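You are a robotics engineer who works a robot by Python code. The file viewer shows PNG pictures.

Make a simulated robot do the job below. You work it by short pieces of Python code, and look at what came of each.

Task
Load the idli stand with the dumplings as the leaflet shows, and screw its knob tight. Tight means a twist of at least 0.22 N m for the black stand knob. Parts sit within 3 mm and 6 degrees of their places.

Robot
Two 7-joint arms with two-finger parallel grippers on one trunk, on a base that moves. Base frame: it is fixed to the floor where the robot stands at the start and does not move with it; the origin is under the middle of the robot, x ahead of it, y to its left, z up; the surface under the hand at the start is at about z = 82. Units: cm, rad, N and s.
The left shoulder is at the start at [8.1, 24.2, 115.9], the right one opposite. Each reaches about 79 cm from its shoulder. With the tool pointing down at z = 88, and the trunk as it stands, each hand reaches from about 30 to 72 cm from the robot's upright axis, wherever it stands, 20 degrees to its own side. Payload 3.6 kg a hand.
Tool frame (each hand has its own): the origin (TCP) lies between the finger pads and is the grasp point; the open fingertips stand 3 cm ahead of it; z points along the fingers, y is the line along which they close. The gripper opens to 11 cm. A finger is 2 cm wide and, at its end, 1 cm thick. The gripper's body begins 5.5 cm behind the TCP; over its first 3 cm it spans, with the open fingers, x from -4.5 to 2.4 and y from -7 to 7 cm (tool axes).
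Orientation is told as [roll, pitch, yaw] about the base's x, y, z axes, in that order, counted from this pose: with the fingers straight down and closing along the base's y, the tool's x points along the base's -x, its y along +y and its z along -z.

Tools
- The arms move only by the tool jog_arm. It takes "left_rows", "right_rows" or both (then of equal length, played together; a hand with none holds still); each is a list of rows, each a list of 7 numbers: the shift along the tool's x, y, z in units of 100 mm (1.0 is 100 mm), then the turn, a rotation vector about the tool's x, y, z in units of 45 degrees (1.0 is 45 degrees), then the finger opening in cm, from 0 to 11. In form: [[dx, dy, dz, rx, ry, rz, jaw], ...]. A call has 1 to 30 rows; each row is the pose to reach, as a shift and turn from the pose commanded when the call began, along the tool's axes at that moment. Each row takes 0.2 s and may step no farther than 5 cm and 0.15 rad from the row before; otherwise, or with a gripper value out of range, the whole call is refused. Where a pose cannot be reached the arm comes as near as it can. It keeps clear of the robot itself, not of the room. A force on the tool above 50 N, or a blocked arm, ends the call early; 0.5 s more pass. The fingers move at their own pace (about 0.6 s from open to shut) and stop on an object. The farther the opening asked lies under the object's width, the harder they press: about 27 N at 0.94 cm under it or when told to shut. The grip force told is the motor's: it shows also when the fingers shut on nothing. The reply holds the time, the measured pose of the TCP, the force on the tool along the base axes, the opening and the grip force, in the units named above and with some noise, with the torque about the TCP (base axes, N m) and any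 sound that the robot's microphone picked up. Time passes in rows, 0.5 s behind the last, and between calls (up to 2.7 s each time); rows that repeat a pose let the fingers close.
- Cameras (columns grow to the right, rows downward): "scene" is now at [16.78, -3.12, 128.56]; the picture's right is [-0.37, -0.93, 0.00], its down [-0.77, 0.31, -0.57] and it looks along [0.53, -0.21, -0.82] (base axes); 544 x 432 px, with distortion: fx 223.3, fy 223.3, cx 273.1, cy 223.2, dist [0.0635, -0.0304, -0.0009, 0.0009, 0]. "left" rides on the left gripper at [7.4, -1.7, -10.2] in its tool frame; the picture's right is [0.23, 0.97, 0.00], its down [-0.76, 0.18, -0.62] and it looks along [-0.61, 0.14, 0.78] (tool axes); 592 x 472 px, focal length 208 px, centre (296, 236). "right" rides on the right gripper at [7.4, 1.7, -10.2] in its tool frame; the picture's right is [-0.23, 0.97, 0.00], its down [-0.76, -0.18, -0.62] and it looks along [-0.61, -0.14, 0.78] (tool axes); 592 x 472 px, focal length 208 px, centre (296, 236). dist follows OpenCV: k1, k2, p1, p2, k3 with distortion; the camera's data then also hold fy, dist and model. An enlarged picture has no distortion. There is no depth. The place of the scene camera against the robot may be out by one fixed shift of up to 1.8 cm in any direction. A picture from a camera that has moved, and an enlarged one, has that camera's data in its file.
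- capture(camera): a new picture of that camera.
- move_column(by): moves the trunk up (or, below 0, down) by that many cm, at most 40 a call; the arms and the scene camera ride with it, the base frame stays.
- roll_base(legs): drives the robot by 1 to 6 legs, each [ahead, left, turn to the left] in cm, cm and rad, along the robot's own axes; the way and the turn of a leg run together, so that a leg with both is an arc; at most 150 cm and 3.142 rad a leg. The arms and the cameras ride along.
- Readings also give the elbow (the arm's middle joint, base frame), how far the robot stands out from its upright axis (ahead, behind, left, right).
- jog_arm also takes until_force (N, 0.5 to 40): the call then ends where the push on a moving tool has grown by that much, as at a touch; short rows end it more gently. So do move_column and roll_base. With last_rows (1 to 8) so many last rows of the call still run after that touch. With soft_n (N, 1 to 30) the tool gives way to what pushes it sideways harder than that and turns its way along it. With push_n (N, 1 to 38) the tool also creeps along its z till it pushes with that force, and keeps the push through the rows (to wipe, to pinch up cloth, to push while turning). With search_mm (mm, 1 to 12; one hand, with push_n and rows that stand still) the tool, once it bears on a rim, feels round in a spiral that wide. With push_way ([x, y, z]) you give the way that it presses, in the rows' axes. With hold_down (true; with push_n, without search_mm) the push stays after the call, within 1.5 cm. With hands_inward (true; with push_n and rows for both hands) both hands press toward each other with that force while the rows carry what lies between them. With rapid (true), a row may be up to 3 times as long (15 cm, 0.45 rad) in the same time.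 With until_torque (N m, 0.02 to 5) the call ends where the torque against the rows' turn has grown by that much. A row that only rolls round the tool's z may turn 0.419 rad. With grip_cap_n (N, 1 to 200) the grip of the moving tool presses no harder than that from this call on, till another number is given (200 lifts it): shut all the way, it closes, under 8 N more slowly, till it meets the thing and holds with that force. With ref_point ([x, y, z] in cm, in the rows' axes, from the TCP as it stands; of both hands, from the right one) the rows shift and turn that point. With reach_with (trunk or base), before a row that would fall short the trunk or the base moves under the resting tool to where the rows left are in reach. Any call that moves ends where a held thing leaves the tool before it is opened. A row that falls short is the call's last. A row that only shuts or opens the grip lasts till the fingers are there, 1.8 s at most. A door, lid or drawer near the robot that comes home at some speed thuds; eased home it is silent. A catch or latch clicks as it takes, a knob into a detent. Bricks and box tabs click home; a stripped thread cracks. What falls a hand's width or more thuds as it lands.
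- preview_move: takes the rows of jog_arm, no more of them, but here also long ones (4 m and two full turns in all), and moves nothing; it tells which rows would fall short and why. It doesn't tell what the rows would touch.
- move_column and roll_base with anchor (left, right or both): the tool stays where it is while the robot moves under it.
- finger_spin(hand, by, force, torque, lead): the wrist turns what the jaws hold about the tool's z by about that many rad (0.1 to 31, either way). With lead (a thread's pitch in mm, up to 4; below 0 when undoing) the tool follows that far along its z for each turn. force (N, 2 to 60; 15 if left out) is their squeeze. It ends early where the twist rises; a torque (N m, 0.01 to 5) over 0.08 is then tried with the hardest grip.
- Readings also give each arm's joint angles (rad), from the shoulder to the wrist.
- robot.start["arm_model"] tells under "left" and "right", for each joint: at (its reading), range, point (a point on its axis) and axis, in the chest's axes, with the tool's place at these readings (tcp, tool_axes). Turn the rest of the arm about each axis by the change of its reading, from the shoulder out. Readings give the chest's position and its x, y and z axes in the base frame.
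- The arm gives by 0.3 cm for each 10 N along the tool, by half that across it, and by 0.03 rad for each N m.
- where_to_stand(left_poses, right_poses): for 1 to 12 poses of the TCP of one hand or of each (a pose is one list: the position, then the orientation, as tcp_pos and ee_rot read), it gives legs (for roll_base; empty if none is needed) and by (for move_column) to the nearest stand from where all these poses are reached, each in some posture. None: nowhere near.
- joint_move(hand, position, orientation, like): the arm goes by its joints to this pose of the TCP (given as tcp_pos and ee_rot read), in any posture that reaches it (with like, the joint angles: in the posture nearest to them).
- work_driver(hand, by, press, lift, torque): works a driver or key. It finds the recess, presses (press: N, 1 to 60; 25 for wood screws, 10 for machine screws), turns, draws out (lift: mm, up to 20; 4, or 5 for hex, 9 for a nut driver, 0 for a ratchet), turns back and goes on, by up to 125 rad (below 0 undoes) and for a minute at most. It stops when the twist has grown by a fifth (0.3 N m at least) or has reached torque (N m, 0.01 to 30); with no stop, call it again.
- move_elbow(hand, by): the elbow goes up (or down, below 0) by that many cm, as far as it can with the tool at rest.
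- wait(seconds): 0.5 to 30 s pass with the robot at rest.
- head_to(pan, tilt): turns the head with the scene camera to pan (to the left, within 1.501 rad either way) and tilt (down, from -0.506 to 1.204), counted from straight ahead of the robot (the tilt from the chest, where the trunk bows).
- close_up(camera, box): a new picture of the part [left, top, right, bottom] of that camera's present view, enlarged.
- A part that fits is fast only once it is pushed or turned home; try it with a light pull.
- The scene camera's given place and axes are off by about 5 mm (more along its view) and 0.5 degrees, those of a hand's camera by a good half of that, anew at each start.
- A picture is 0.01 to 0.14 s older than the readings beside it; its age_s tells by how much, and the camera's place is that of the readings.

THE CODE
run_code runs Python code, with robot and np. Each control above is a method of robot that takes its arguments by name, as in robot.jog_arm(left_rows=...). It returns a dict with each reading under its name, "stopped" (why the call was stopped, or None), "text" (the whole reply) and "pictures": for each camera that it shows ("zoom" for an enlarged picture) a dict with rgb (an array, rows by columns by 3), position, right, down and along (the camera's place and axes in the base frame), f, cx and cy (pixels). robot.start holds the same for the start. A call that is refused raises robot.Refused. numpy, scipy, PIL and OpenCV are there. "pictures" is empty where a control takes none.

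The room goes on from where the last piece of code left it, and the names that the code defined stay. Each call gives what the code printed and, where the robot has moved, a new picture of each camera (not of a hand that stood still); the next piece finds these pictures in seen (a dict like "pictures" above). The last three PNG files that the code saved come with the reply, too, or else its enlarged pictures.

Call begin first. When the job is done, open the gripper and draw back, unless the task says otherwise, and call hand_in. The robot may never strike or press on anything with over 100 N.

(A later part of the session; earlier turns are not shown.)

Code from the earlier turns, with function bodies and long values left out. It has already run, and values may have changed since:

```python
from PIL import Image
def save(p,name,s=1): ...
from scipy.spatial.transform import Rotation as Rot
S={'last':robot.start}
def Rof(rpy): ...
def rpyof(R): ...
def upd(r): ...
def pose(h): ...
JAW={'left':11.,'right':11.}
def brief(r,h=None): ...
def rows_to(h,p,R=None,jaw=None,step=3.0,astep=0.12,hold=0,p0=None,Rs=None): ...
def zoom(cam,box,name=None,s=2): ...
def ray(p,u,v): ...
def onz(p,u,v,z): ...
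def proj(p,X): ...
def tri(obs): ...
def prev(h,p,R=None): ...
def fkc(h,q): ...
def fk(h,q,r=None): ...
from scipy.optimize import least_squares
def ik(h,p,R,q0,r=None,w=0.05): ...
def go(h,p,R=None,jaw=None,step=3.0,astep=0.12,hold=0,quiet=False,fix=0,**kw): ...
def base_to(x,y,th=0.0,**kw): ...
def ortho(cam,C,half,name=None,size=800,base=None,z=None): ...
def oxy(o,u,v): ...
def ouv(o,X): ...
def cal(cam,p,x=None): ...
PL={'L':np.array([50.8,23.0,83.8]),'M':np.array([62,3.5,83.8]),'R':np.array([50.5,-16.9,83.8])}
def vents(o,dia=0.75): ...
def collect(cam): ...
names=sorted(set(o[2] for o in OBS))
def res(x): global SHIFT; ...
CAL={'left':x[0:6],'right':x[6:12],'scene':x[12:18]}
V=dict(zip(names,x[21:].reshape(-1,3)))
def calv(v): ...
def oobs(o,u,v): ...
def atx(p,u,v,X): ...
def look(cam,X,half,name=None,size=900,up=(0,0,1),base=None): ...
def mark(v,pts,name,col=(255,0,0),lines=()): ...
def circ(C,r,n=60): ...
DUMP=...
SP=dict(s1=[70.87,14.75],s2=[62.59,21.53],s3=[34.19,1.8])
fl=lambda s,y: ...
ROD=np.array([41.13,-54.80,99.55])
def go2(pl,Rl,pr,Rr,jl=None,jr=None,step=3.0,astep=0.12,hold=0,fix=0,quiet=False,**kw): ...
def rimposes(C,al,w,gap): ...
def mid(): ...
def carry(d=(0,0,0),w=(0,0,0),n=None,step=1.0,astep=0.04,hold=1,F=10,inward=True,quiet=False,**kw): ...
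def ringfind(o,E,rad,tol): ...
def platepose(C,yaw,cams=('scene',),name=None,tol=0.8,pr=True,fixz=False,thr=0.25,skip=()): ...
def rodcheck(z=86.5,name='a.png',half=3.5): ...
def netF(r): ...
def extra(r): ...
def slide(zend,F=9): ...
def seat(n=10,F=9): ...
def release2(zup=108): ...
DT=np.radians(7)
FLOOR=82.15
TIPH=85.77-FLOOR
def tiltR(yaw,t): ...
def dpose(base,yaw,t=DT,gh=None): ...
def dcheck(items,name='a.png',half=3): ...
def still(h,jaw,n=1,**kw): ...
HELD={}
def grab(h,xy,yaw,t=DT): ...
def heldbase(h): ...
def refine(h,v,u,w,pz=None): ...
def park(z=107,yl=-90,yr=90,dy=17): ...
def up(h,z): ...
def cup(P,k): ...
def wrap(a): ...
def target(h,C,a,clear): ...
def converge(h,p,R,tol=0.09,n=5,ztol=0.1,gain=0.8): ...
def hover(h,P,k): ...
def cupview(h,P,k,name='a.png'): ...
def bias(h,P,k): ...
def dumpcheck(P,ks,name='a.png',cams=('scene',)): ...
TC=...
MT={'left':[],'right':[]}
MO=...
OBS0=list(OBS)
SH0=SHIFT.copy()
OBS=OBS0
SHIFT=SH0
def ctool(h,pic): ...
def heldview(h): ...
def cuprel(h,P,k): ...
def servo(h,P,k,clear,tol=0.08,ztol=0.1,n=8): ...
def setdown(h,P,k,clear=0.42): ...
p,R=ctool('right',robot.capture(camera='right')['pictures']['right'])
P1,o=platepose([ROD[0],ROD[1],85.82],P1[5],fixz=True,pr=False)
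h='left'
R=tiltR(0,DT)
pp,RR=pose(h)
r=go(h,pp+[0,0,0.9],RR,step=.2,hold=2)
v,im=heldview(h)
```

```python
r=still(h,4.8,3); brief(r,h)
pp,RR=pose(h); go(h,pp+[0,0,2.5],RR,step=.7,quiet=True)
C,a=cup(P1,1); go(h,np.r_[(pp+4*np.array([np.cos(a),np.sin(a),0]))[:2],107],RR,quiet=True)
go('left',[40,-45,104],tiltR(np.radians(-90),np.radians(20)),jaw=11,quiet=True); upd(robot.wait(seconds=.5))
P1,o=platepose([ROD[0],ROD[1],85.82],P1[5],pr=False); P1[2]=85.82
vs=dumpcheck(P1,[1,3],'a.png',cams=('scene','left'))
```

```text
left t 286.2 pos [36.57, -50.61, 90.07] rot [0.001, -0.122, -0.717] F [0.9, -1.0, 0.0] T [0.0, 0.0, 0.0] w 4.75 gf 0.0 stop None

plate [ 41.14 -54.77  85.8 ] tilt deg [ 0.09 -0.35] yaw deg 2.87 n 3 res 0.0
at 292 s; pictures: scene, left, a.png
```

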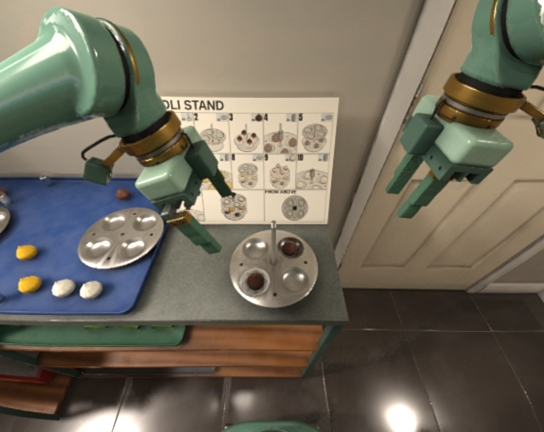

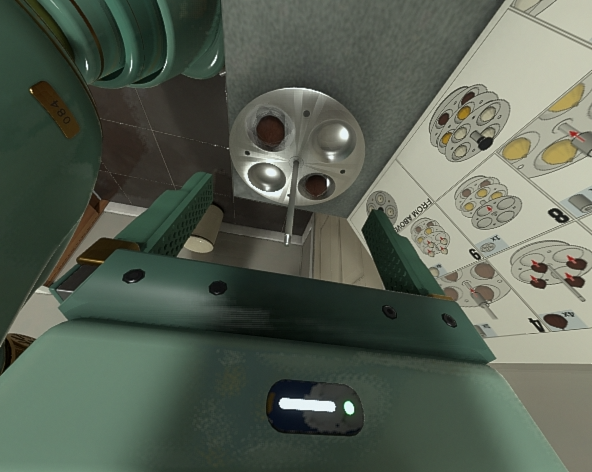

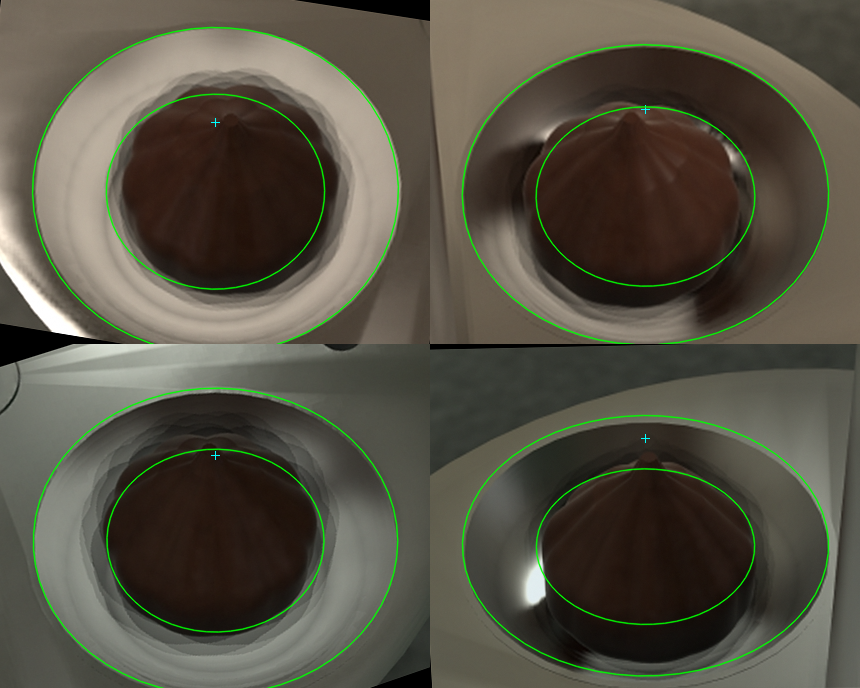

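```python
DT=np.radians(2.5)
def regrip(h,P,k,clear=0.12):
    R=tiltR(0,DT); HELD[h]=dict(b=np.array([0,0,3.])+R.T@np.array([0,0,-1.35-clear]))
    JAW[h]=4.6
    if not hover(h,P,k): return
    e=servo(h,P,k,0.7,tol=.12,ztol=.2)
    if e is None: return
    e=servo(h,P,k,clear,tol=.12,ztol=.06)
    if e is None: return
    HELD[h]['b'][2]-=e[2]
    r=still(h,3.15,2,grip_cap_n=2.5); r=still(h,3.15,4); brief(r,h); print(r[h+'_mean force'],cuprel(h,P,k)[3])
    pp,RR=pose(h); r=go(h,pp+[0,0,0.8],RR,step=.2,hold=2); print(cuprel(h,P,k)[3])
    v,im=heldview(h); Image.fromarray(im).save('a.png'); return v
v=regrip('left',P1,1)
```

```text
left err [-0.06 -0.05  0.01] iters 4
left servo [ 0.04  0.07 -0.11] 1 ([0.78, 1.2], np.float64(-0.06), np.float64(-0.1))
left servo [-0.07  0.08 -0.02] 3 ([0.5, 1.42], np.float64(-0.09), np.float64(0.6))
left t 308.8 pos [36.84, -50.78, 88.98] rot [0.0, -0.045, -0.737] F [1.1, -0.3, 1.0] T [0.0, -0.03, 0.03] w 3.37 gf 3.4 stop None
[0.04, -0.15, 0.37] ([0.59, 1.61], np.float64(-0.19), np.float64(0.9))
left t 310.1 pos [36.67, -50.89, 89.52] rot [0.0, -0.045, -0.737] F [-0.2, -0.7, -0.4] T [-0.01, 0.0, -0.04] w 3.37 gf 3.1 stop None
([0.58, 1.37], np.float64(-0.01), np.float64(0.9))
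at 310 s; pictures: scene, left, a.png
```

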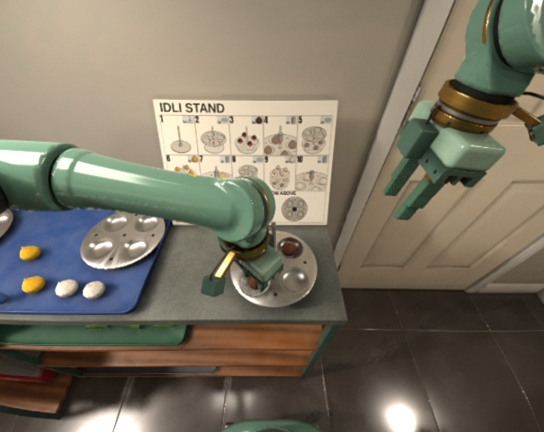

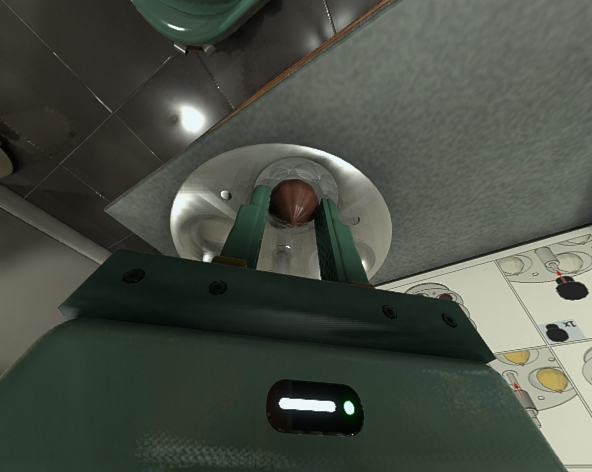

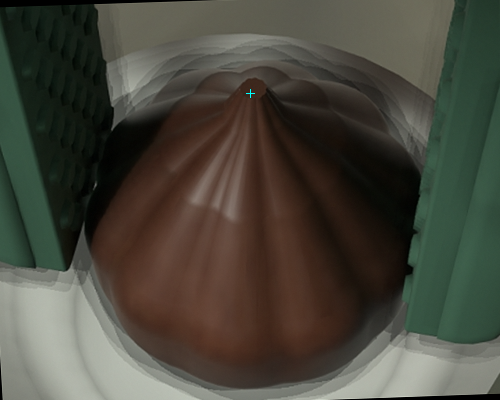

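```python
def setdown(h,P,k,clear=0.27,first=True):
    C,a=cup(P,k); u=np.array([np.cos(a),np.sin(a),0])
    if first and servo(h,P,k,clear+0.5,ztol=.2,tol=.15) is None: return False
    e=servo(h,P,k,clear,tol=.06,ztol=.08)
    if e is None or np.linalg.norm(e[:2])>0.15: return False
    w=S['last'][h+'_grip_width']; JAW[h]=w+0.8
    r=upd(robot.jog_arm(**{h+'_rows':[[0,0,0,0,0,0,w+0.8]]*3})); extra(r)
    print('after',cuprel(h,P,k)[3])
    pp,RR=pose(h); go(h,pp+[0,0,3.2]+0.1*u,RR,step=.7,quiet=True)
    go(h,np.r_[(pp+4*u)[:2],max(107,pp[2]+8)],RR,quiet=True); return True
refine('left',v,253,88,v['tool'])
print(setdown('left',P1,1,first=False))
park(107,-90,135,20); P1,o=platepose([ROD[0],ROD[1],85.82],P1[5],fixz=True,pr=False); vs=dumpcheck(P1,[1,3],'b.png')
v=regrip('right',P1,3)
```

```text
left base in tool [-0.   -0.02  4.5 ]
left servo [ 0.   -0.02  0.02] 2 ([0.65, 1.49], np.float64(-0.03), np.float64(0.9))
after ([0.35, 1.59], np.float64(-0.04), np.float64(1.0))
True

plate [ 41.13 -54.78  85.82] tilt deg [ 0. -0.] yaw deg 3.82 n 4 res 0.01
right err [ 0.04  0.02 -0.05] iters 0
right servo [ 0.    0.04 -0.18] 2 ([0.82, 2.38], np.float64(-0.02), np.float64(0.1))
right servo [ 0.03 -0.02 -0.04] 1 ([0.85, 1.34], np.float64(-0.12), np.float64(-0.1))
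right t 331.9 pos [45.71, -58.37, 88.9] rot [0.003, -0.038, 2.43] F [-0.3, 0.6, 0.3] T [-0.04, -0.01, 0.0] w 3.38 gf 3.2 stop None
[0.17, -0.12, -0.01] ([0.89, 3.14], np.float64(-0.1), np.float64(0.3))
right t 333.2 pos [45.66, -58.58, 89.77] rot [0.003, -0.038, 2.43] F [-0.7, 0.1, 0.0] T [0.01, 0.01, -0.02] w 3.38 gf 3.6 stop None
([0.81, 3.37], np.float64(-0.02), np.float64(0.4))
at 333 s; pictures: scene, right, left, b.png, a.png
```

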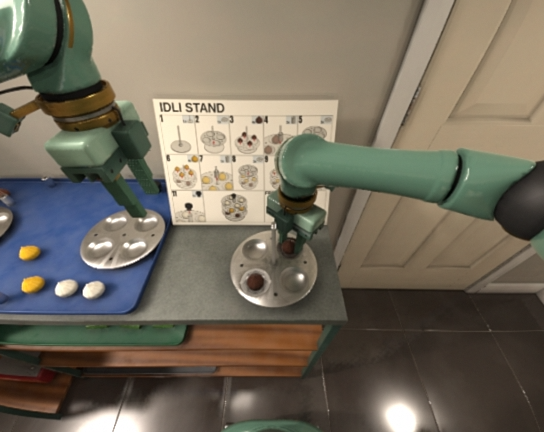

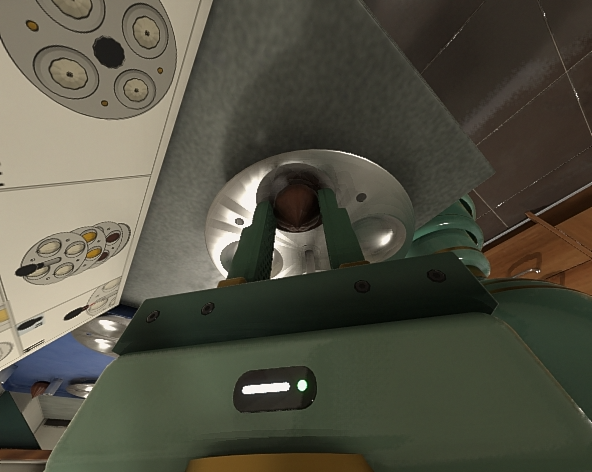

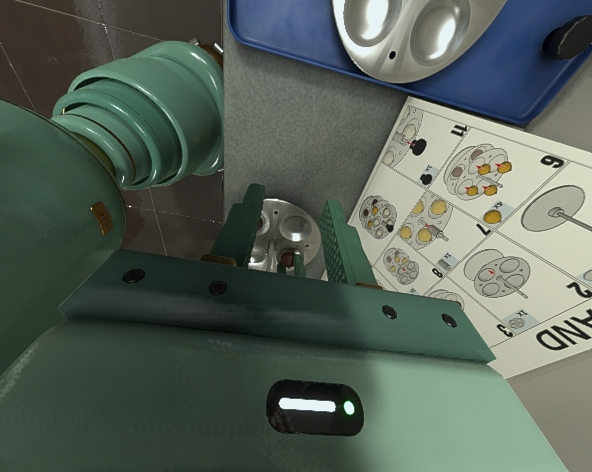

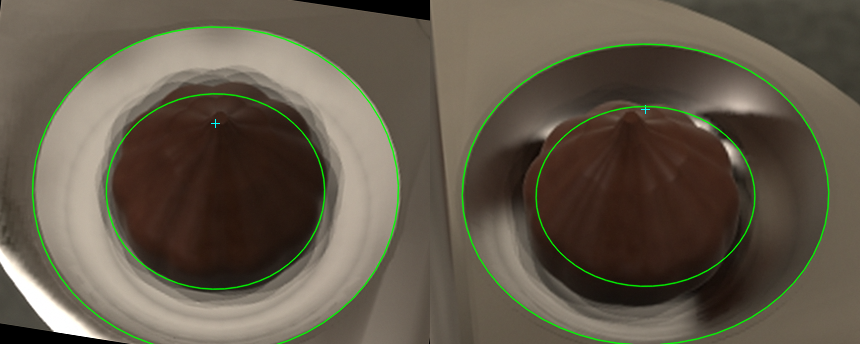

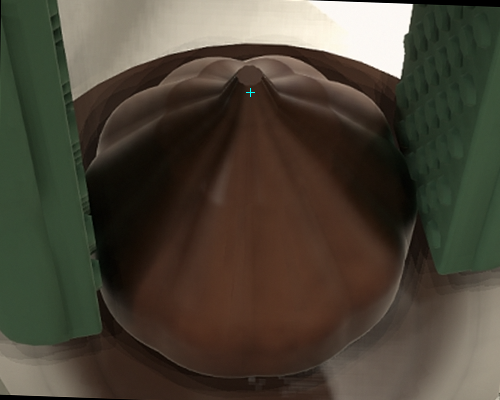

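```python
refine('right',v,249,77,v['tool'])
print(setdown('right',P1,3,first=False))
park(107,-90,90,20); P1,o=platepose([ROD[0],ROD[1],85.82],P1[5],fixz=True,pr=False); vs=dumpcheck(P1,[1,3],'b.png')
GH=1.25
def grab(h,n,yaw,jaw=4.9):
    xy=list(DUMP[n]); p,R=dpose(xy+[FLOOR],np.radians(yaw),DT)
    pp,RR=pose(h)
    go(h,[p[0],p[1],max(98,min(pp[2],104))],R,jaw=jaw,quiet=True)
    go(h,p+[0,0,4],R,quiet=True); converge(h,p+[0,0,4],R,tol=.15,ztol=.3,n=3)
    r=go(h,p,R,step=.8,until_force=4,quiet=True)
    if r['stopped']: brief(r,h); return False
    for i in range(3):
        z=(pose(h)[0][2]+ctool(h,robot.capture(camera=h)['pictures'][h])[0][2])/2
        if abs(z-p[2])<0.09: break
        pp,RR=pose(h); go(h,pp+[0,0,(p[2]-z)*.9],RR,hold=1,quiet=True)
    r=still(h,3.1,2,grip_cap_n=2.5); r=still(h,3.1,4); print(h,'w',r[h+'_grip_width'],'gf',r[h+'_grip_force'])
    pp,RR=pose(h); pc,Rc=ctool(h,robot.capture(camera=h)['pictures'][h]); b=RR.T@(np.r_[xy,FLOOR]-(pp+pc)/2); b[1]=0
    HELD[h]=dict(b=b); print('base in tool',b)
    go(h,pp+[0,0,3],RR,step=.7,quiet=True); r=go(h,[pp[0],pp[1],98],RR,quiet=True); print('w',r[h+'_grip_width']); return True
def heldviews(name='a.png'):
    global HV
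    HV={}; ims=[]
    for h in ('left','right'): HV[h],im=heldview(h); ims.append(im)
    Image.fromarray(np.hstack(ims)).save(name)
base_to(1.5,2)
grab('left','b1',0); grab('right','b3',60); heldviews()
```

```text
right base in tool [-0.12 -0.03  4.52]
right servo [ 0.01 -0.05 -0.01] 2 ([0.81, 2.58], np.float64(0.0), np.float64(0.4))
after ([0.82, 1.21], np.float64(-0.03), np.float64(0.2))
True

plate [ 41.14 -54.76  85.82] tilt deg [0. 0.] yaw deg 4.02 n 4 res 0.009
base [2.05, 2.27, -0.006] None
left err [-0.13 -0.01  0.06] iters 2
left w 3.46 gf 3.3
base in tool [0.01 0.   4.27]
w 3.46
right err [-0.06 -0.08 -0.15] iters 1
right w 3.37 gf 3.0
base in tool [0.14 0.   4.34]
w 3.37
at 371 s; pictures: scene, right, left, b.png, a.png
```

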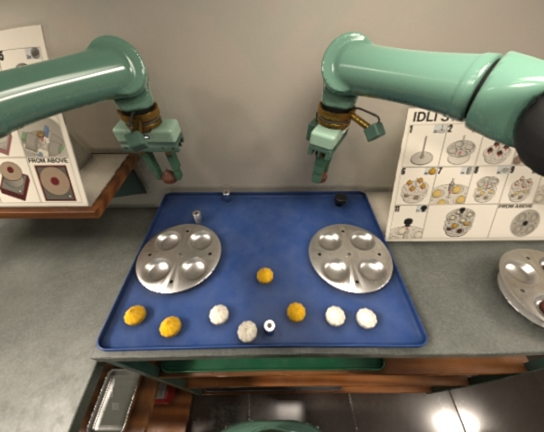

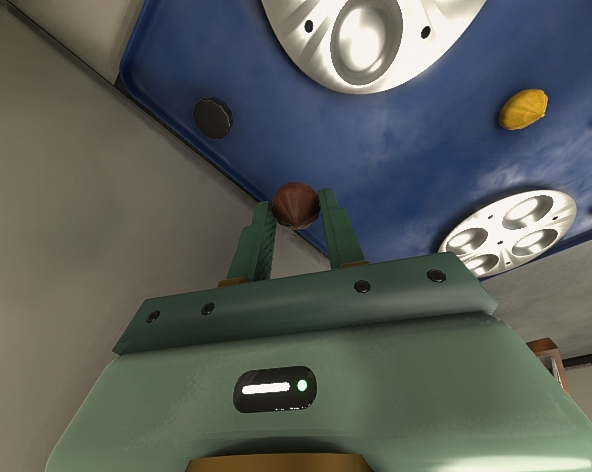

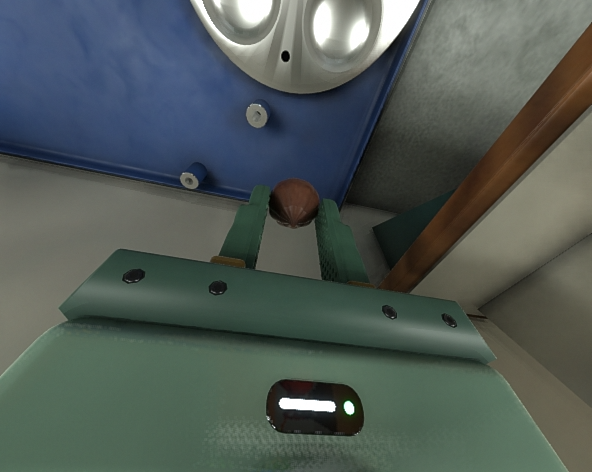

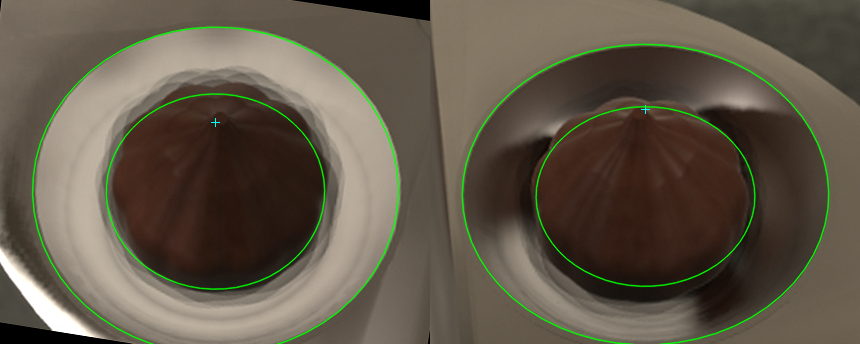

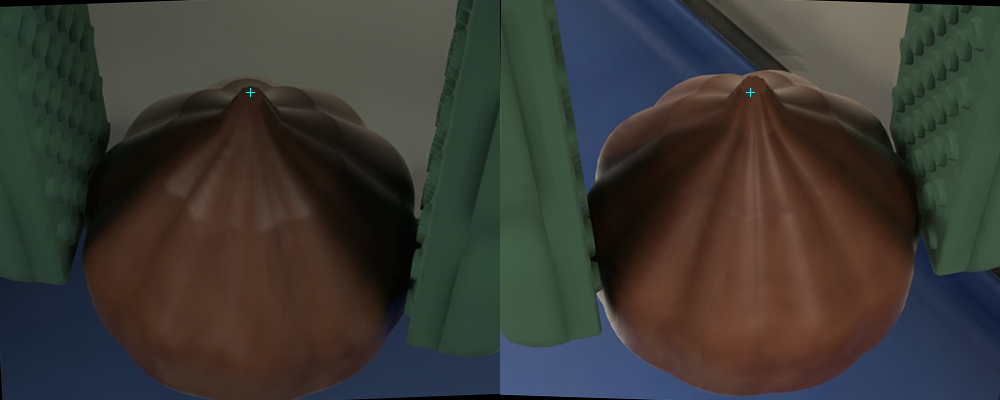

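```python
def putboth(P,kl,kr,first='left'):
    P,o=platepose([ROD[0],ROD[1],P[2]],P[5],fixz=True,pr=False)
    for h,k in ([('left',kl),('right',kr)] if first=='left' else [('right',kr),('left',kl)]):
        if not hover(h,P,k): return P,False
        if not setdown(h,P,k): print('setdown failed',h); return P,False
        park(108,-90,90,20)
    P,o=platepose([ROD[0],ROD[1],P[2]],P[5],fixz=True,pr=False); return P,True
refine('left',HV['left'],251,94,HV['left']['tool']); refine('right',HV['right'],253,84,HV['right']['tool'])
go2([52,18,101],pose('left')[1],[52,-14,101],pose('right')[1],quiet=True)
park(108,-90,60,20); base_to(-4,-54.8)
P1,ok=putboth(P1,0,2); print(ok)
vs=dumpcheck(P1,[0,3,1,2])
```

```text
left base in tool [ 0.02 -0.01  4.27]
right base in tool [ 0.06 -0.05  4.34]
base [-3.62, -52.24, 0.011] None

plate [ 41.14 -54.8   85.82] tilt deg [ 0. -0.] yaw deg 3.95 n 4 res 0.015
left err [ 0.01  0.08 -0.04] iters 1
left servo [0.01 0.02 0.09] 2 ([2.91, 0.25], np.float64(0.13), np.float64(0.1))
left servo [ 0.04  0.05 -0.01] 2 ([2.55, 0.26], np.float64(0.05), np.float64(0.3))
after ([1.35, 0.26], np.float64(-0.03), np.float64(0.5))
right err [-0.07  0.03 -0.05] iters 1
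right servo [-0.01  0.08 -0.18] 1 ([2.14, 0.46], np.float64(-0.06), np.float64(-0.0))
right servo [ 0.01 -0.05  0.02] 2 ([2.44, 0.57], np.float64(-0.11), np.float64(-0.1))
after ([2.4, 0.51], np.float64(-0.13), np.float64(-0.1))

plate [ 41.13 -54.77  85.82] tilt deg [ 0. -0.] yaw deg 3.95 n 4 res 0.011
True
at 417 s; pictures: scene, right, left, a.png
```

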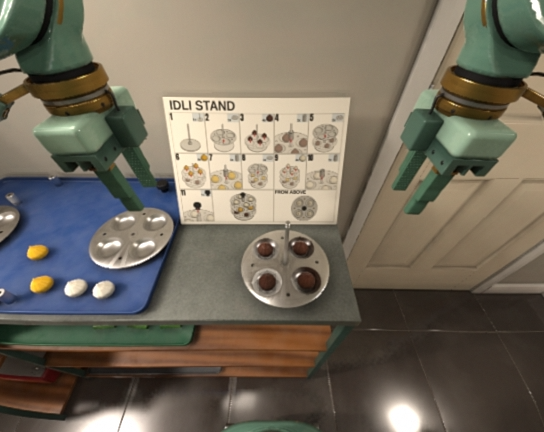

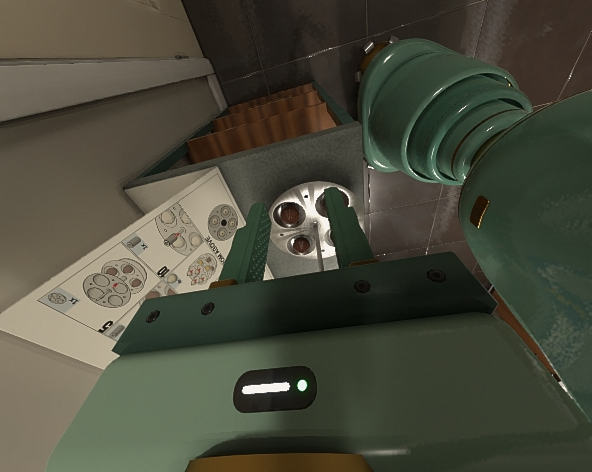

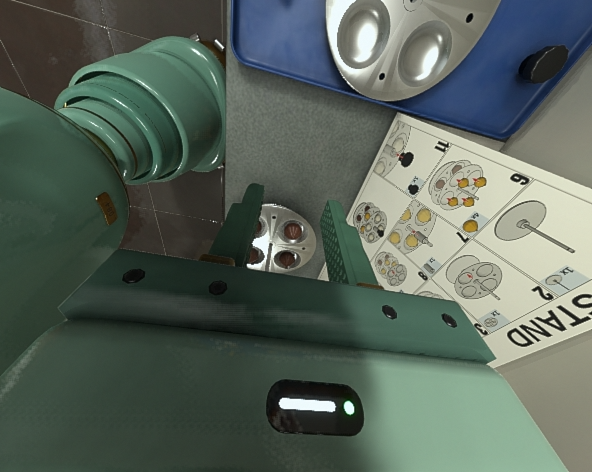

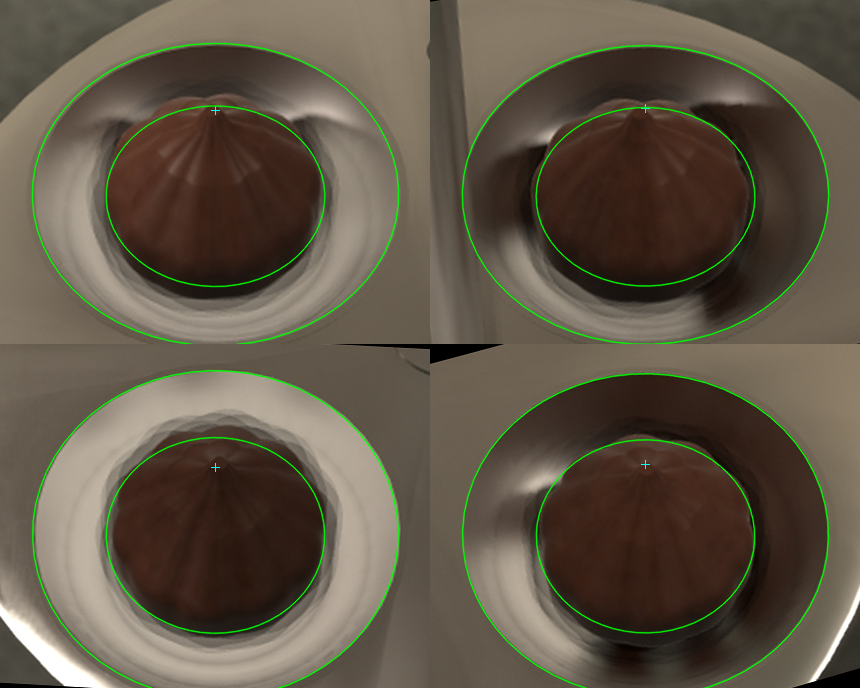

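```python
SH=3.27; ST_=np.radians(42)
def spose(base,yaw,t=ST_,g=2.2):
    R=tiltR(np.radians(yaw),t); return np.array(base,float)+[0,0,g]-R@np.array([0,0,2.0]),R
def spview(h,base,cams,name='a.png',half=2.8,rod=False,axis=np.array([0,0,1.])):
    ims=[]; vs=[]
    for cam in cams:
        v=look(cam,np.array(base)+[0,0,1.6 if not rod else .8],half,size=520); vs.append(v); B=np.array(base)
        L=[circ(B+axis*SH,1.0),circ(B,1.0)]
        if rod: L+=[[ROD*[1,1,0]+s*v['right']*0.39+[0,0,zz] for zz in (97,99.5)] for s in (-1,1)]
        ims.append(mark(v,[B+axis*SH],None,col=(0,255,255),lines=L))
    Image.fromarray(np.hstack(ims)).save(name); return vs
base_to(1.5,2)
p,R=spose(SP['s2']+[FLOOR],0)
go('left',p+[-3,0,16],R,jaw=3.8,quiet=True); go('left',p+[0,0,4.5],R,fix=1)
vs=spview('left',SP['s2']+[FLOOR],('left','scene'))
```

```text
base [1.83, 2.88, -0.003] None
left t 426.3 pos [61.29, 21.55, 90.34] rot [-0.002, -0.733, 0.003] F [0.2, 1.2, 0.0] T [0.01, 0.02, 0.05] w 3.85 gf 0.0 stop None
at 426 s; pictures: scene, right, left, a.png
```

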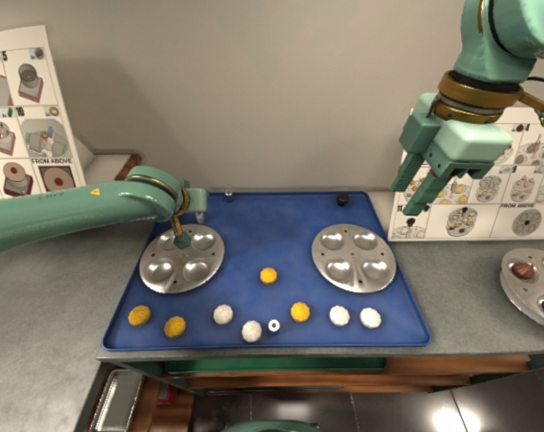

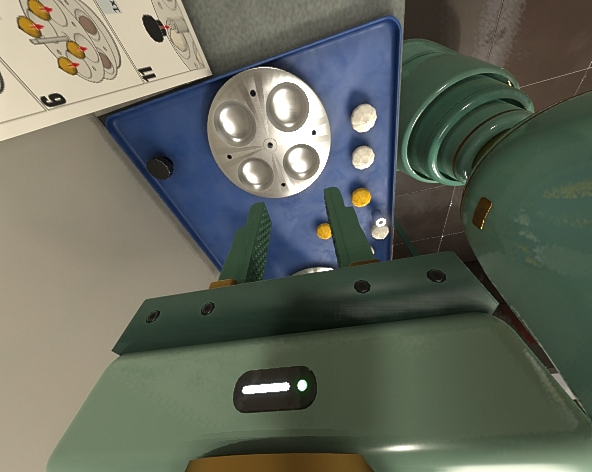

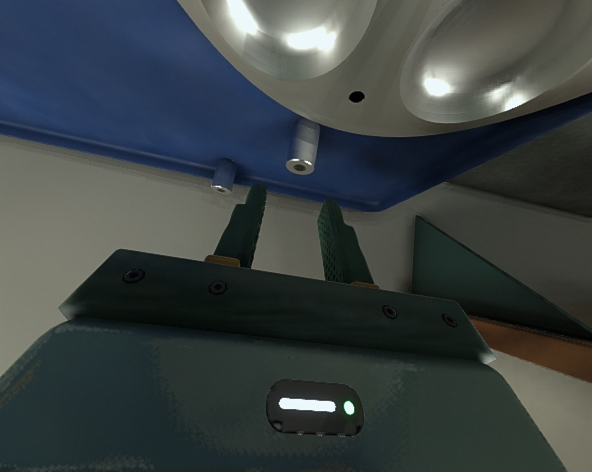

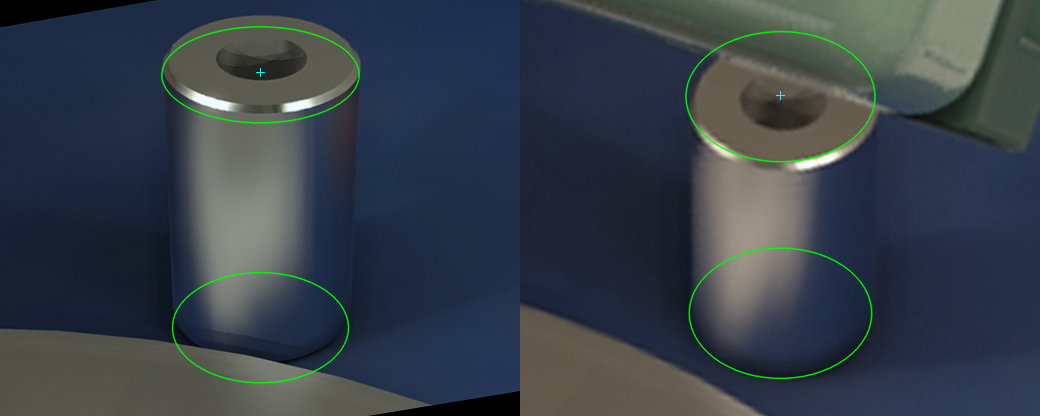

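```python
def spgrab(h,n,yaw,t=ST_,g=2.2):
    p,R=spose(SP[n]+[FLOOR],yaw,t,g)
    r=go(h,p,R,step=.8,until_force=4)
    if r['stopped']: return False
    converge(h,p,R,tol=.12,ztol=.12,n=3)
    r=still(h,0,1,grip_cap_n=12); r=still(h,0,3); brief(r,h)
    pp,RR=pose(h); pc,Rc=ctool(h,robot.capture(camera=h)['pictures'][h]); b=RR.T@(np.r_[SP[n],FLOOR]-(pp+pc)/2); b[1]=0
    upv=RR.T@np.array([0,0,1.]); upv[1]=0; HELD[h]=dict(b=b,up=upv/np.linalg.norm(upv)); print(HELD[h])
    go(h,pp+[0,0,4],RR,step=.8,quiet=True); return True
def sptarget(h,B,yaw):
    u=HELD[h]['up']; t=np.arctan2(-u[0],-u[2]); R=tiltR(np.radians(yaw),t); return np.array(B)-R@HELD[h]['b'],R
if spgrab('left','s2',0):
    go('left',[50,18,104],pose('left')[1],quiet=True)
    go('left',[47,18,109],tiltR(np.radians(-86),ST_),quiet=True)
    base_to(-4,-50)
    p,R=sptarget('left',ROD+[0,0,0.7],-86)
    go('left',p+[0,2,4],R,quiet=True); go('left',p,R,step=1,quiet=True); converge('left',p,R); print(S['last']['text'])
    vs=spview('left',heldbase('left'),('left','scene'),rod=True,half=3.5)
```

```text
left t 428.7 pos [61.32, 21.8, 85.67] rot [0.0, -0.731, 0.003] F [0.0, -0.4, 0.0] T [0.01, 0.04, 0.0] w 3.85 gf 0.0 stop None
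left err [ 0.05 -0.09 -0.07] iters 1
left t 431.7 pos [61.2, 21.62, 85.89] rot [0.005, -0.736, -0.01] F [-0.4, 0.2, -0.2] T [0.01, -0.01, -0.03] w 1.85 gf 9.8 stop None
{'b': array([1.36, 0.  , 3.72]), 'up': array([-0.67,  0.  , -0.74])}
base [-4.14, -49.8, -0.009] None
left err [-0.06 -0.    0.02] iters 3
time_s: 446.5
left_tcp_pos: [41.1, -53.31, 103.9]
left_ee_rot: [-0.008, -0.737, -1.497]
left_wrist_force: [0.4, 0.0, -0.7]
left_torque: [0.0, 0.01, 0.0]
left_grip_width: 1.86
left_grip_force: 10.1
left_joint angles: [1.508, 0.496, -1.243, 1.934, 1.902, -1.306, 0.255]
left_elbow: [32.35, -13.66, 110.86]
right_tcp_pos: [40.38, -70.72, 107.89]
right_ee_rot: [0.002, -0.04, 1.543]
right_wrist_force: [0.4, -0.4, -0.1]
right_torque: [-0.02, -0.03, 0.02]
right_grip_width: 4.17
right_grip_force: 0.0
right_joint angles: [2.162, 0.848, -1.752, 1.967, 2.508, -1.895, 0.154]
right_elbow: [24.72, -95.9, 125.3]
left joints allow a turn about the tool's z of: [3.316, -3.665]
trunk travel left (down, up): [-28.0, 48.4]
robot x, y, heading: [-4.14, -49.77, -0.009]
stands out: [50.5, 31.2, 43.3, 52.4]
chest position: [2.22, -49.86, 116.57]
chest axes: [[0.9859, -0.0085, -0.167], [0.0087, 1.0, 0.0001], [0.167, -0.0015, 0.986]]
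head pan, tilt: [0.0, 0.852]
at 447 s; pictures: scene, right, left, a.png
```

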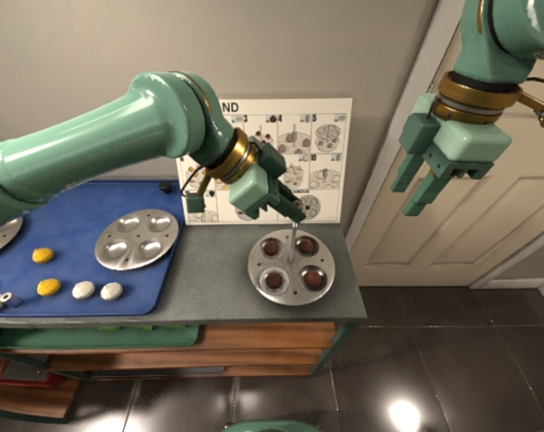

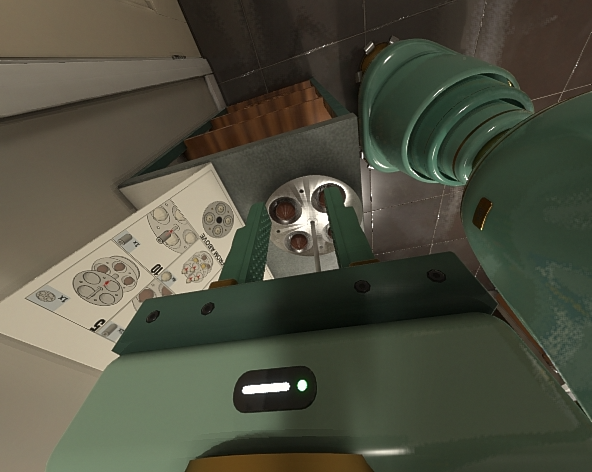

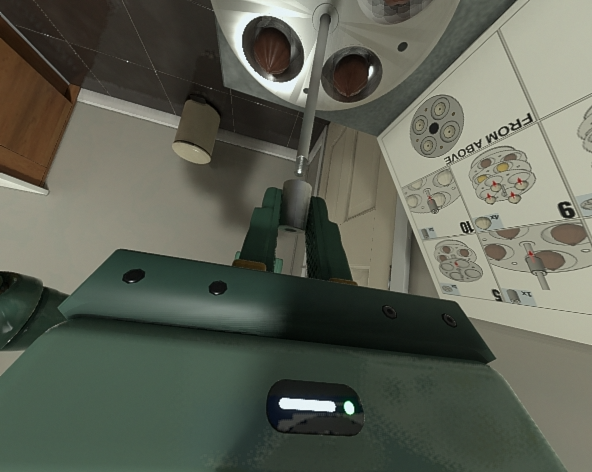

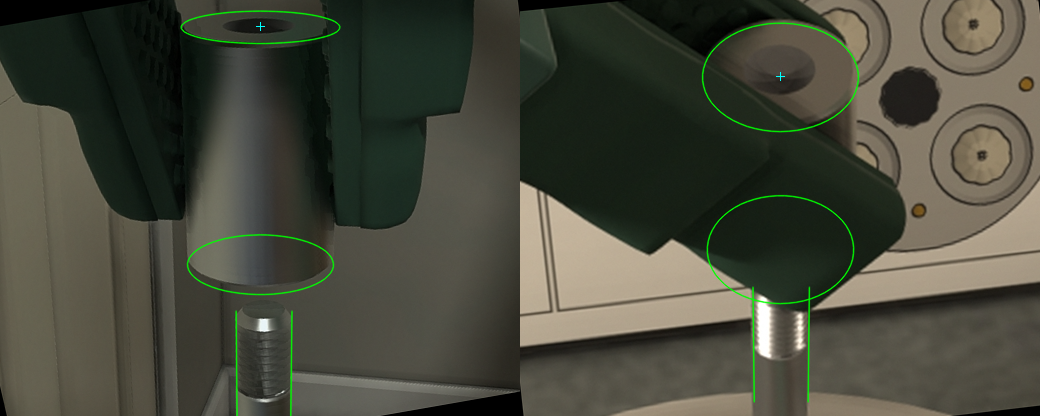

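```python
h='left'; pp,RR=pose(h)
r=go(h,pp+[-0.04,0,-2.6],RR,step=.15,hold=2,until_force=3.5)
vs=spview('left',heldbase('left'),('left','scene'),rod=True,half=3.5)
```

```text
left t 450.7 pos [41.03, -53.29, 101.5] rot [-0.008, -0.737, -1.497] F [0.1, 1.0, -0.2] T [0.01, -0.07, -0.01] w 1.86 gf 9.8 stop None
at 451 s; pictures: scene, left, a.png
```

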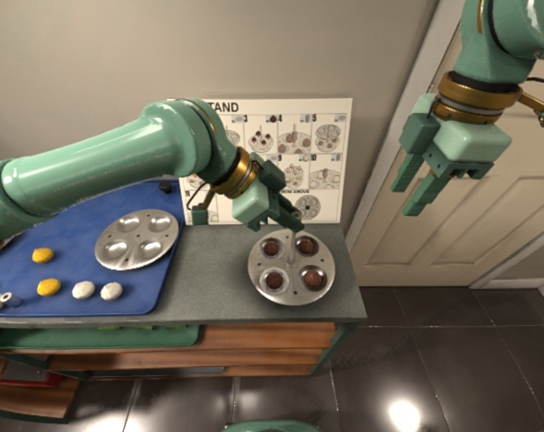

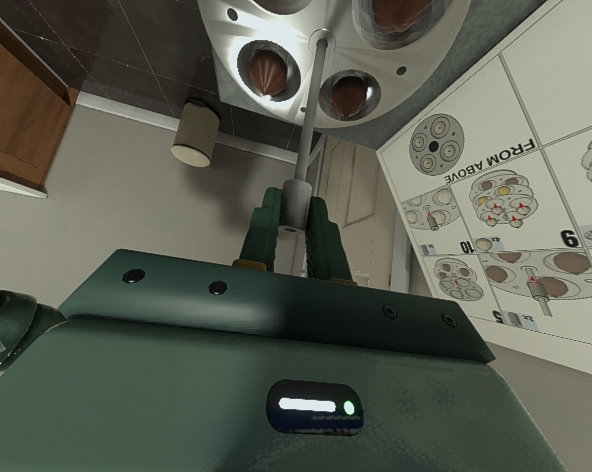

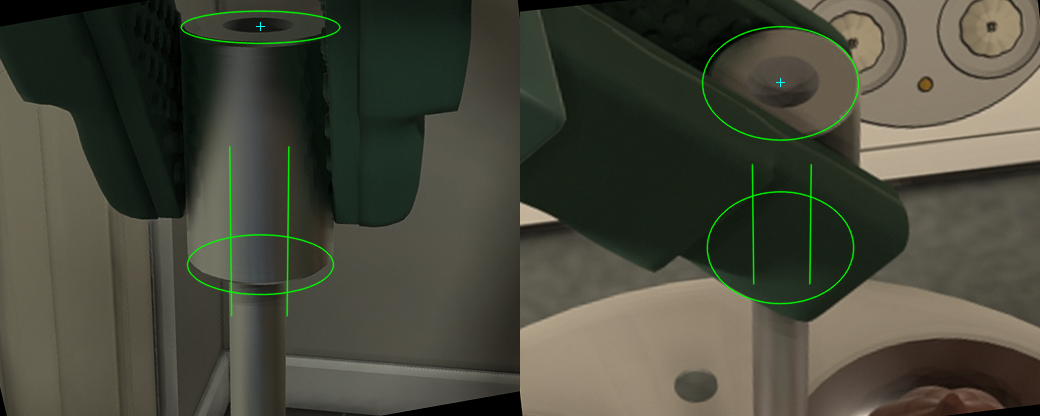

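```python
def spslide(h,zseat):
    while heldbase(h)[2]>zseat+0.45:
        r=S['last']; F=np.array(r.get(h+'_mean force',r[h+'_wrist_force'])); c=np.clip(F[:2]*0.03,-.08,.08)
        dz=min(1.6,heldbase(h)[2]-zseat-0.3); pp,RR=pose(h)
        r=go(h,pp+[c[0],c[1],-dz],RR,step=.3,hold=3,until_force=4,quiet=True); print(heldbase(h),r.get(h+'_mean force'))
        if r['stopped']: return False
    for i in range(8):
        pp,RR=pose(h); r=go(h,pp+[0,0,-.1],RR,hold=4,quiet=True); F=r[h+'_mean force']; print(heldbase(h),F)
        if F[2]>0.9: return True
    return False
print(spslide('left',85.9))
vs=spview('left',heldbase('left'),('left','scene'),half=4)
```

```text
[ 41.13 -54.75  96.22] [-0.07, 0.3, -0.35]
[ 41.18 -54.78  94.58] [-0.7, -0.09, -0.04]
[ 41.23 -54.82  92.91] [0.27, 0.15, -0.57]
[ 41.24 -54.64  91.34] [-0.27, -0.13, -0.74]
[ 41.09 -54.75  89.75] [-1.0, -1.57, 0.29]
[ 41.09 -54.86  88.15] [0.83, 0.01, 0.21]
[ 41.27 -54.7   86.67] [-0.21, 0.0, -0.11]
[ 41.18 -54.77  86.02] [-1.34, 0.16, 0.14]
[ 41.18 -54.77  85.98] [-1.52, -0.02, 0.39]
[ 41.2  -54.74  85.7 ] [-0.48, -0.26, -0.29]
[ 41.25 -54.73  85.68] [-0.18, -0.43, 0.52]
[ 41.24 -54.74  85.68] [1.06, 0.15, 3.81]
True
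at 470 s; pictures: scene, left, a.png
```

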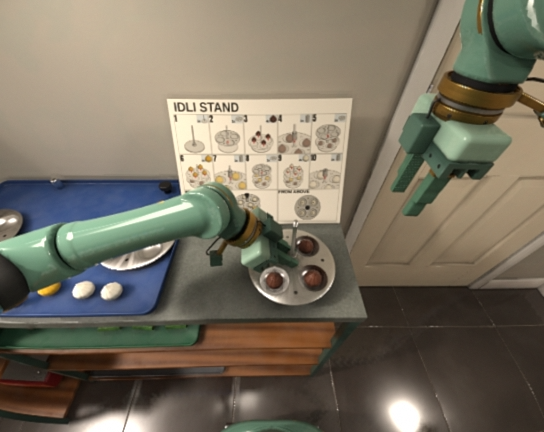

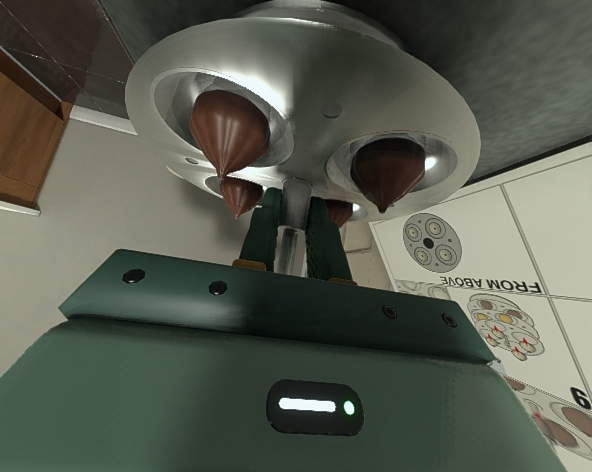

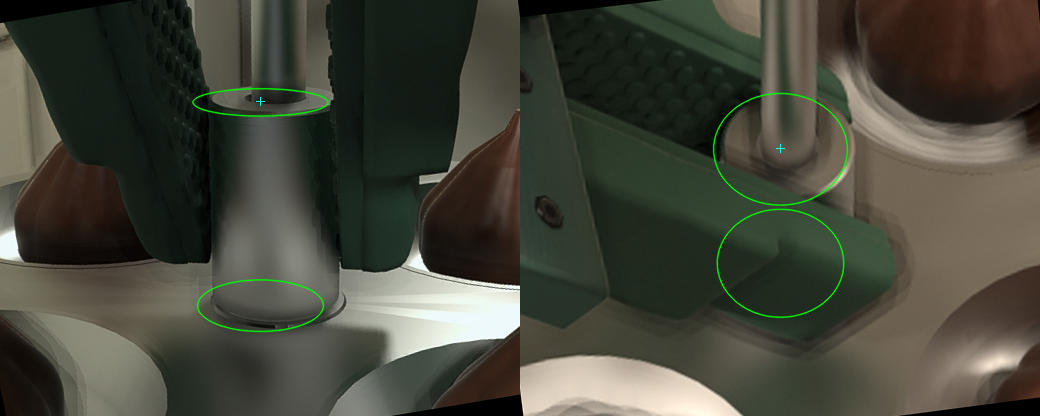

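```python
def sprelease(h):
    r=still(h,2.9,3); pp,RR=pose(h)
    go(h,pp+[0,0,.4]-1*RR[:,2],RR,step=.4,quiet=True); go(h,pp+[0,0,2]-8*RR[:,2],RR,step=1.2,quiet=True)
    pp,RR=pose(h); go(h,np.r_[(pp-3*RR[:,2])[:2],108],RR,quiet=True)
sprelease('left'); JAW['left']=10; JAW['right']=10; park(108,-90,90,20)
P1,o=platepose([ROD[0],ROD[1],85.82],P1[5],pr=False); P1[2]=85.82
vs=dumpcheck(P1,[0,3,1,2])
v=look('scene',ROD+[0,0,-5.5],6,size=600); mark(v,[ROD,[ROD[0],ROD[1],85.85+SH]],'b.png',lines=[circ([ROD[0],ROD[1],85.85+SH],1)])
```

```text
plate [ 41.2  -54.86  85.81] tilt deg [ 0.12 -0.07] yaw deg 4.05 n 4 res 0.007
at 477 s; pictures: scene, right, left, a.png, b.png
```

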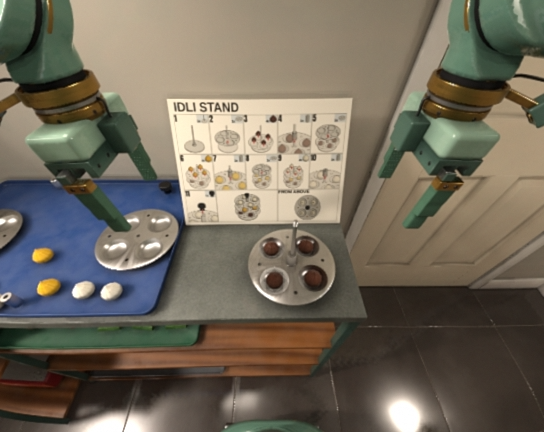

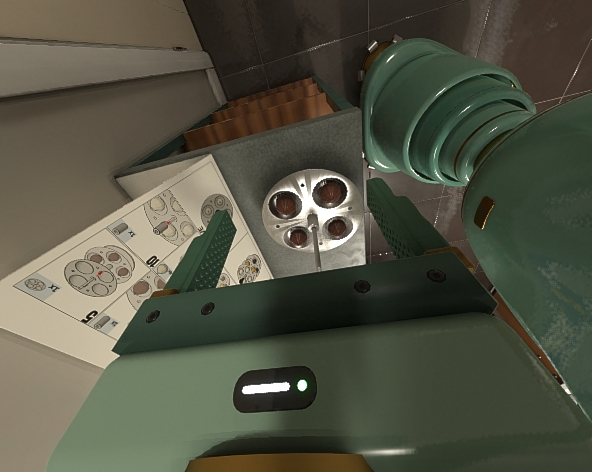

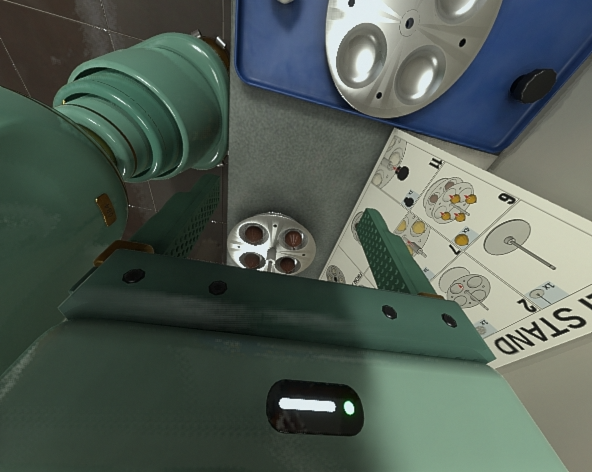

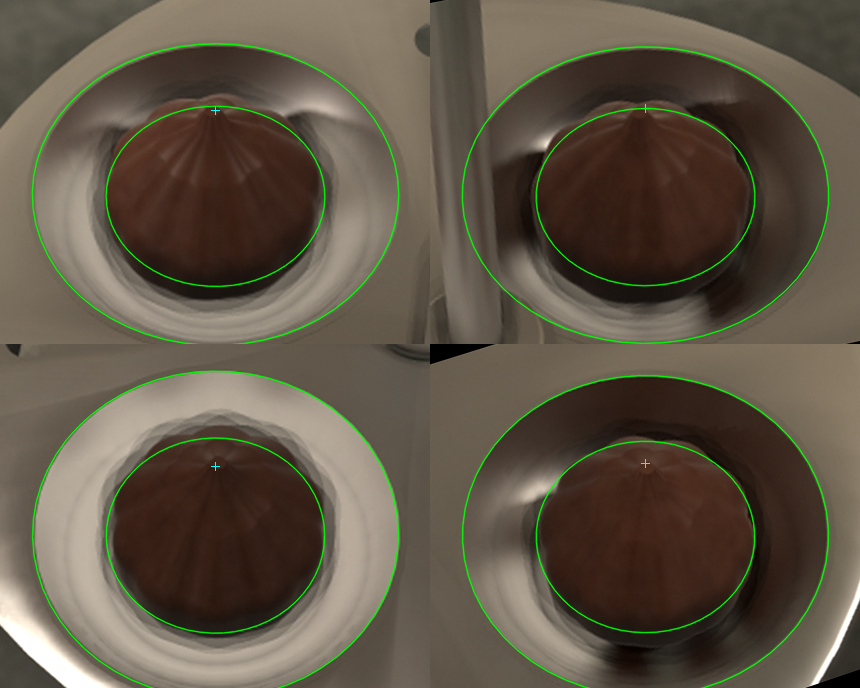

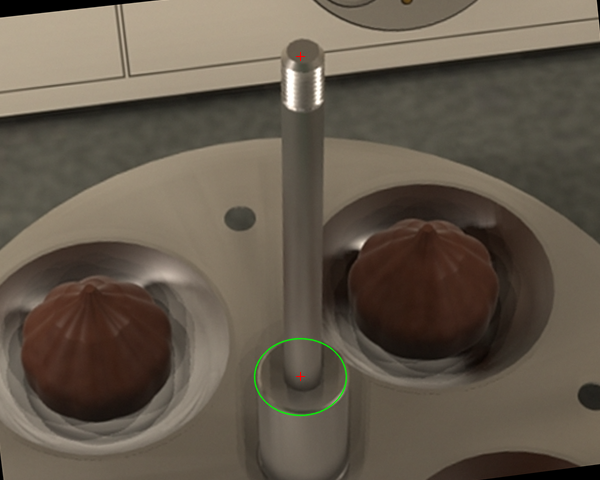

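```python
X=onz(v,303,50,99.55); print(X); ROD=np.array([41.23,-54.86,99.55])
base_to(0,-6)
def drag(h,c,d,yaw=0):
    R=Rof([0,0,np.radians(yaw)]); z=FLOOR+0.55+3
    go(h,[c[0],c[1],98],R,jaw=0.3,quiet=True); go(h,[c[0],c[1],z+2],R,quiet=True)
    r=go(h,[c[0],c[1],z],R,step=.5,until_force=4)
    if r['stopped']: return
    r=go(h,[c[0]+d[0],c[1]+d[1],z],R,step=.4,until_force=5)
    u=np.array(d)/np.linalg.norm(d); p=pose(h)[0]
    go(h,p+[-.5*u[0],-.5*u[1],.3],R,quiet=True); go(h,p+[-.5*u[0],-.5*u[1],12],R,quiet=True)
drag('right',PL['R'][:2]+4.055,[0,9])
park(106,-90,90,22)
o=ortho('scene',[53,-9,83.55],16,'a.png'); print(vents(o))
```

```text
[ 41.26 -54.88  99.55]
base [0.27, -5.31, 0.0] None
right t 486.6 pos [54.66, -12.78, 85.84] rot [0.001, -0.002, 0.004] F [-0.4, -0.2, 0.0] T [0.03, -0.02, -0.01] w 0.07 gf 0.1 stop None
  >> stopped in row 23 (right hand): the force on the tool changed by as much as was asked; the commanded pose now lies on the row's line, as far along as the tool got
right t 491.8 pos [54.7, -4.58, 85.78] rot [0.001, -0.001, 0.004] F [0.0, -0.3, -0.4] T [0.02, -0.01, 0.03] w 0.37 gf 0.1 stop stopped in row 23 (right hand): the force on the tool changed by as much as was asked; the commanded pose now lies on the row's line, as far along as the tool got
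[array([59.  , -7.86, 83.55]), array([ 55.08, -16.99,  83.55]), array([ 52.51, -10.41,  83.55]), array([49.87, -3.97, 83.55]), array([ 45.95, -13.09,  83.55])]
at 497 s; pictures: scene, right, left, a.png
```

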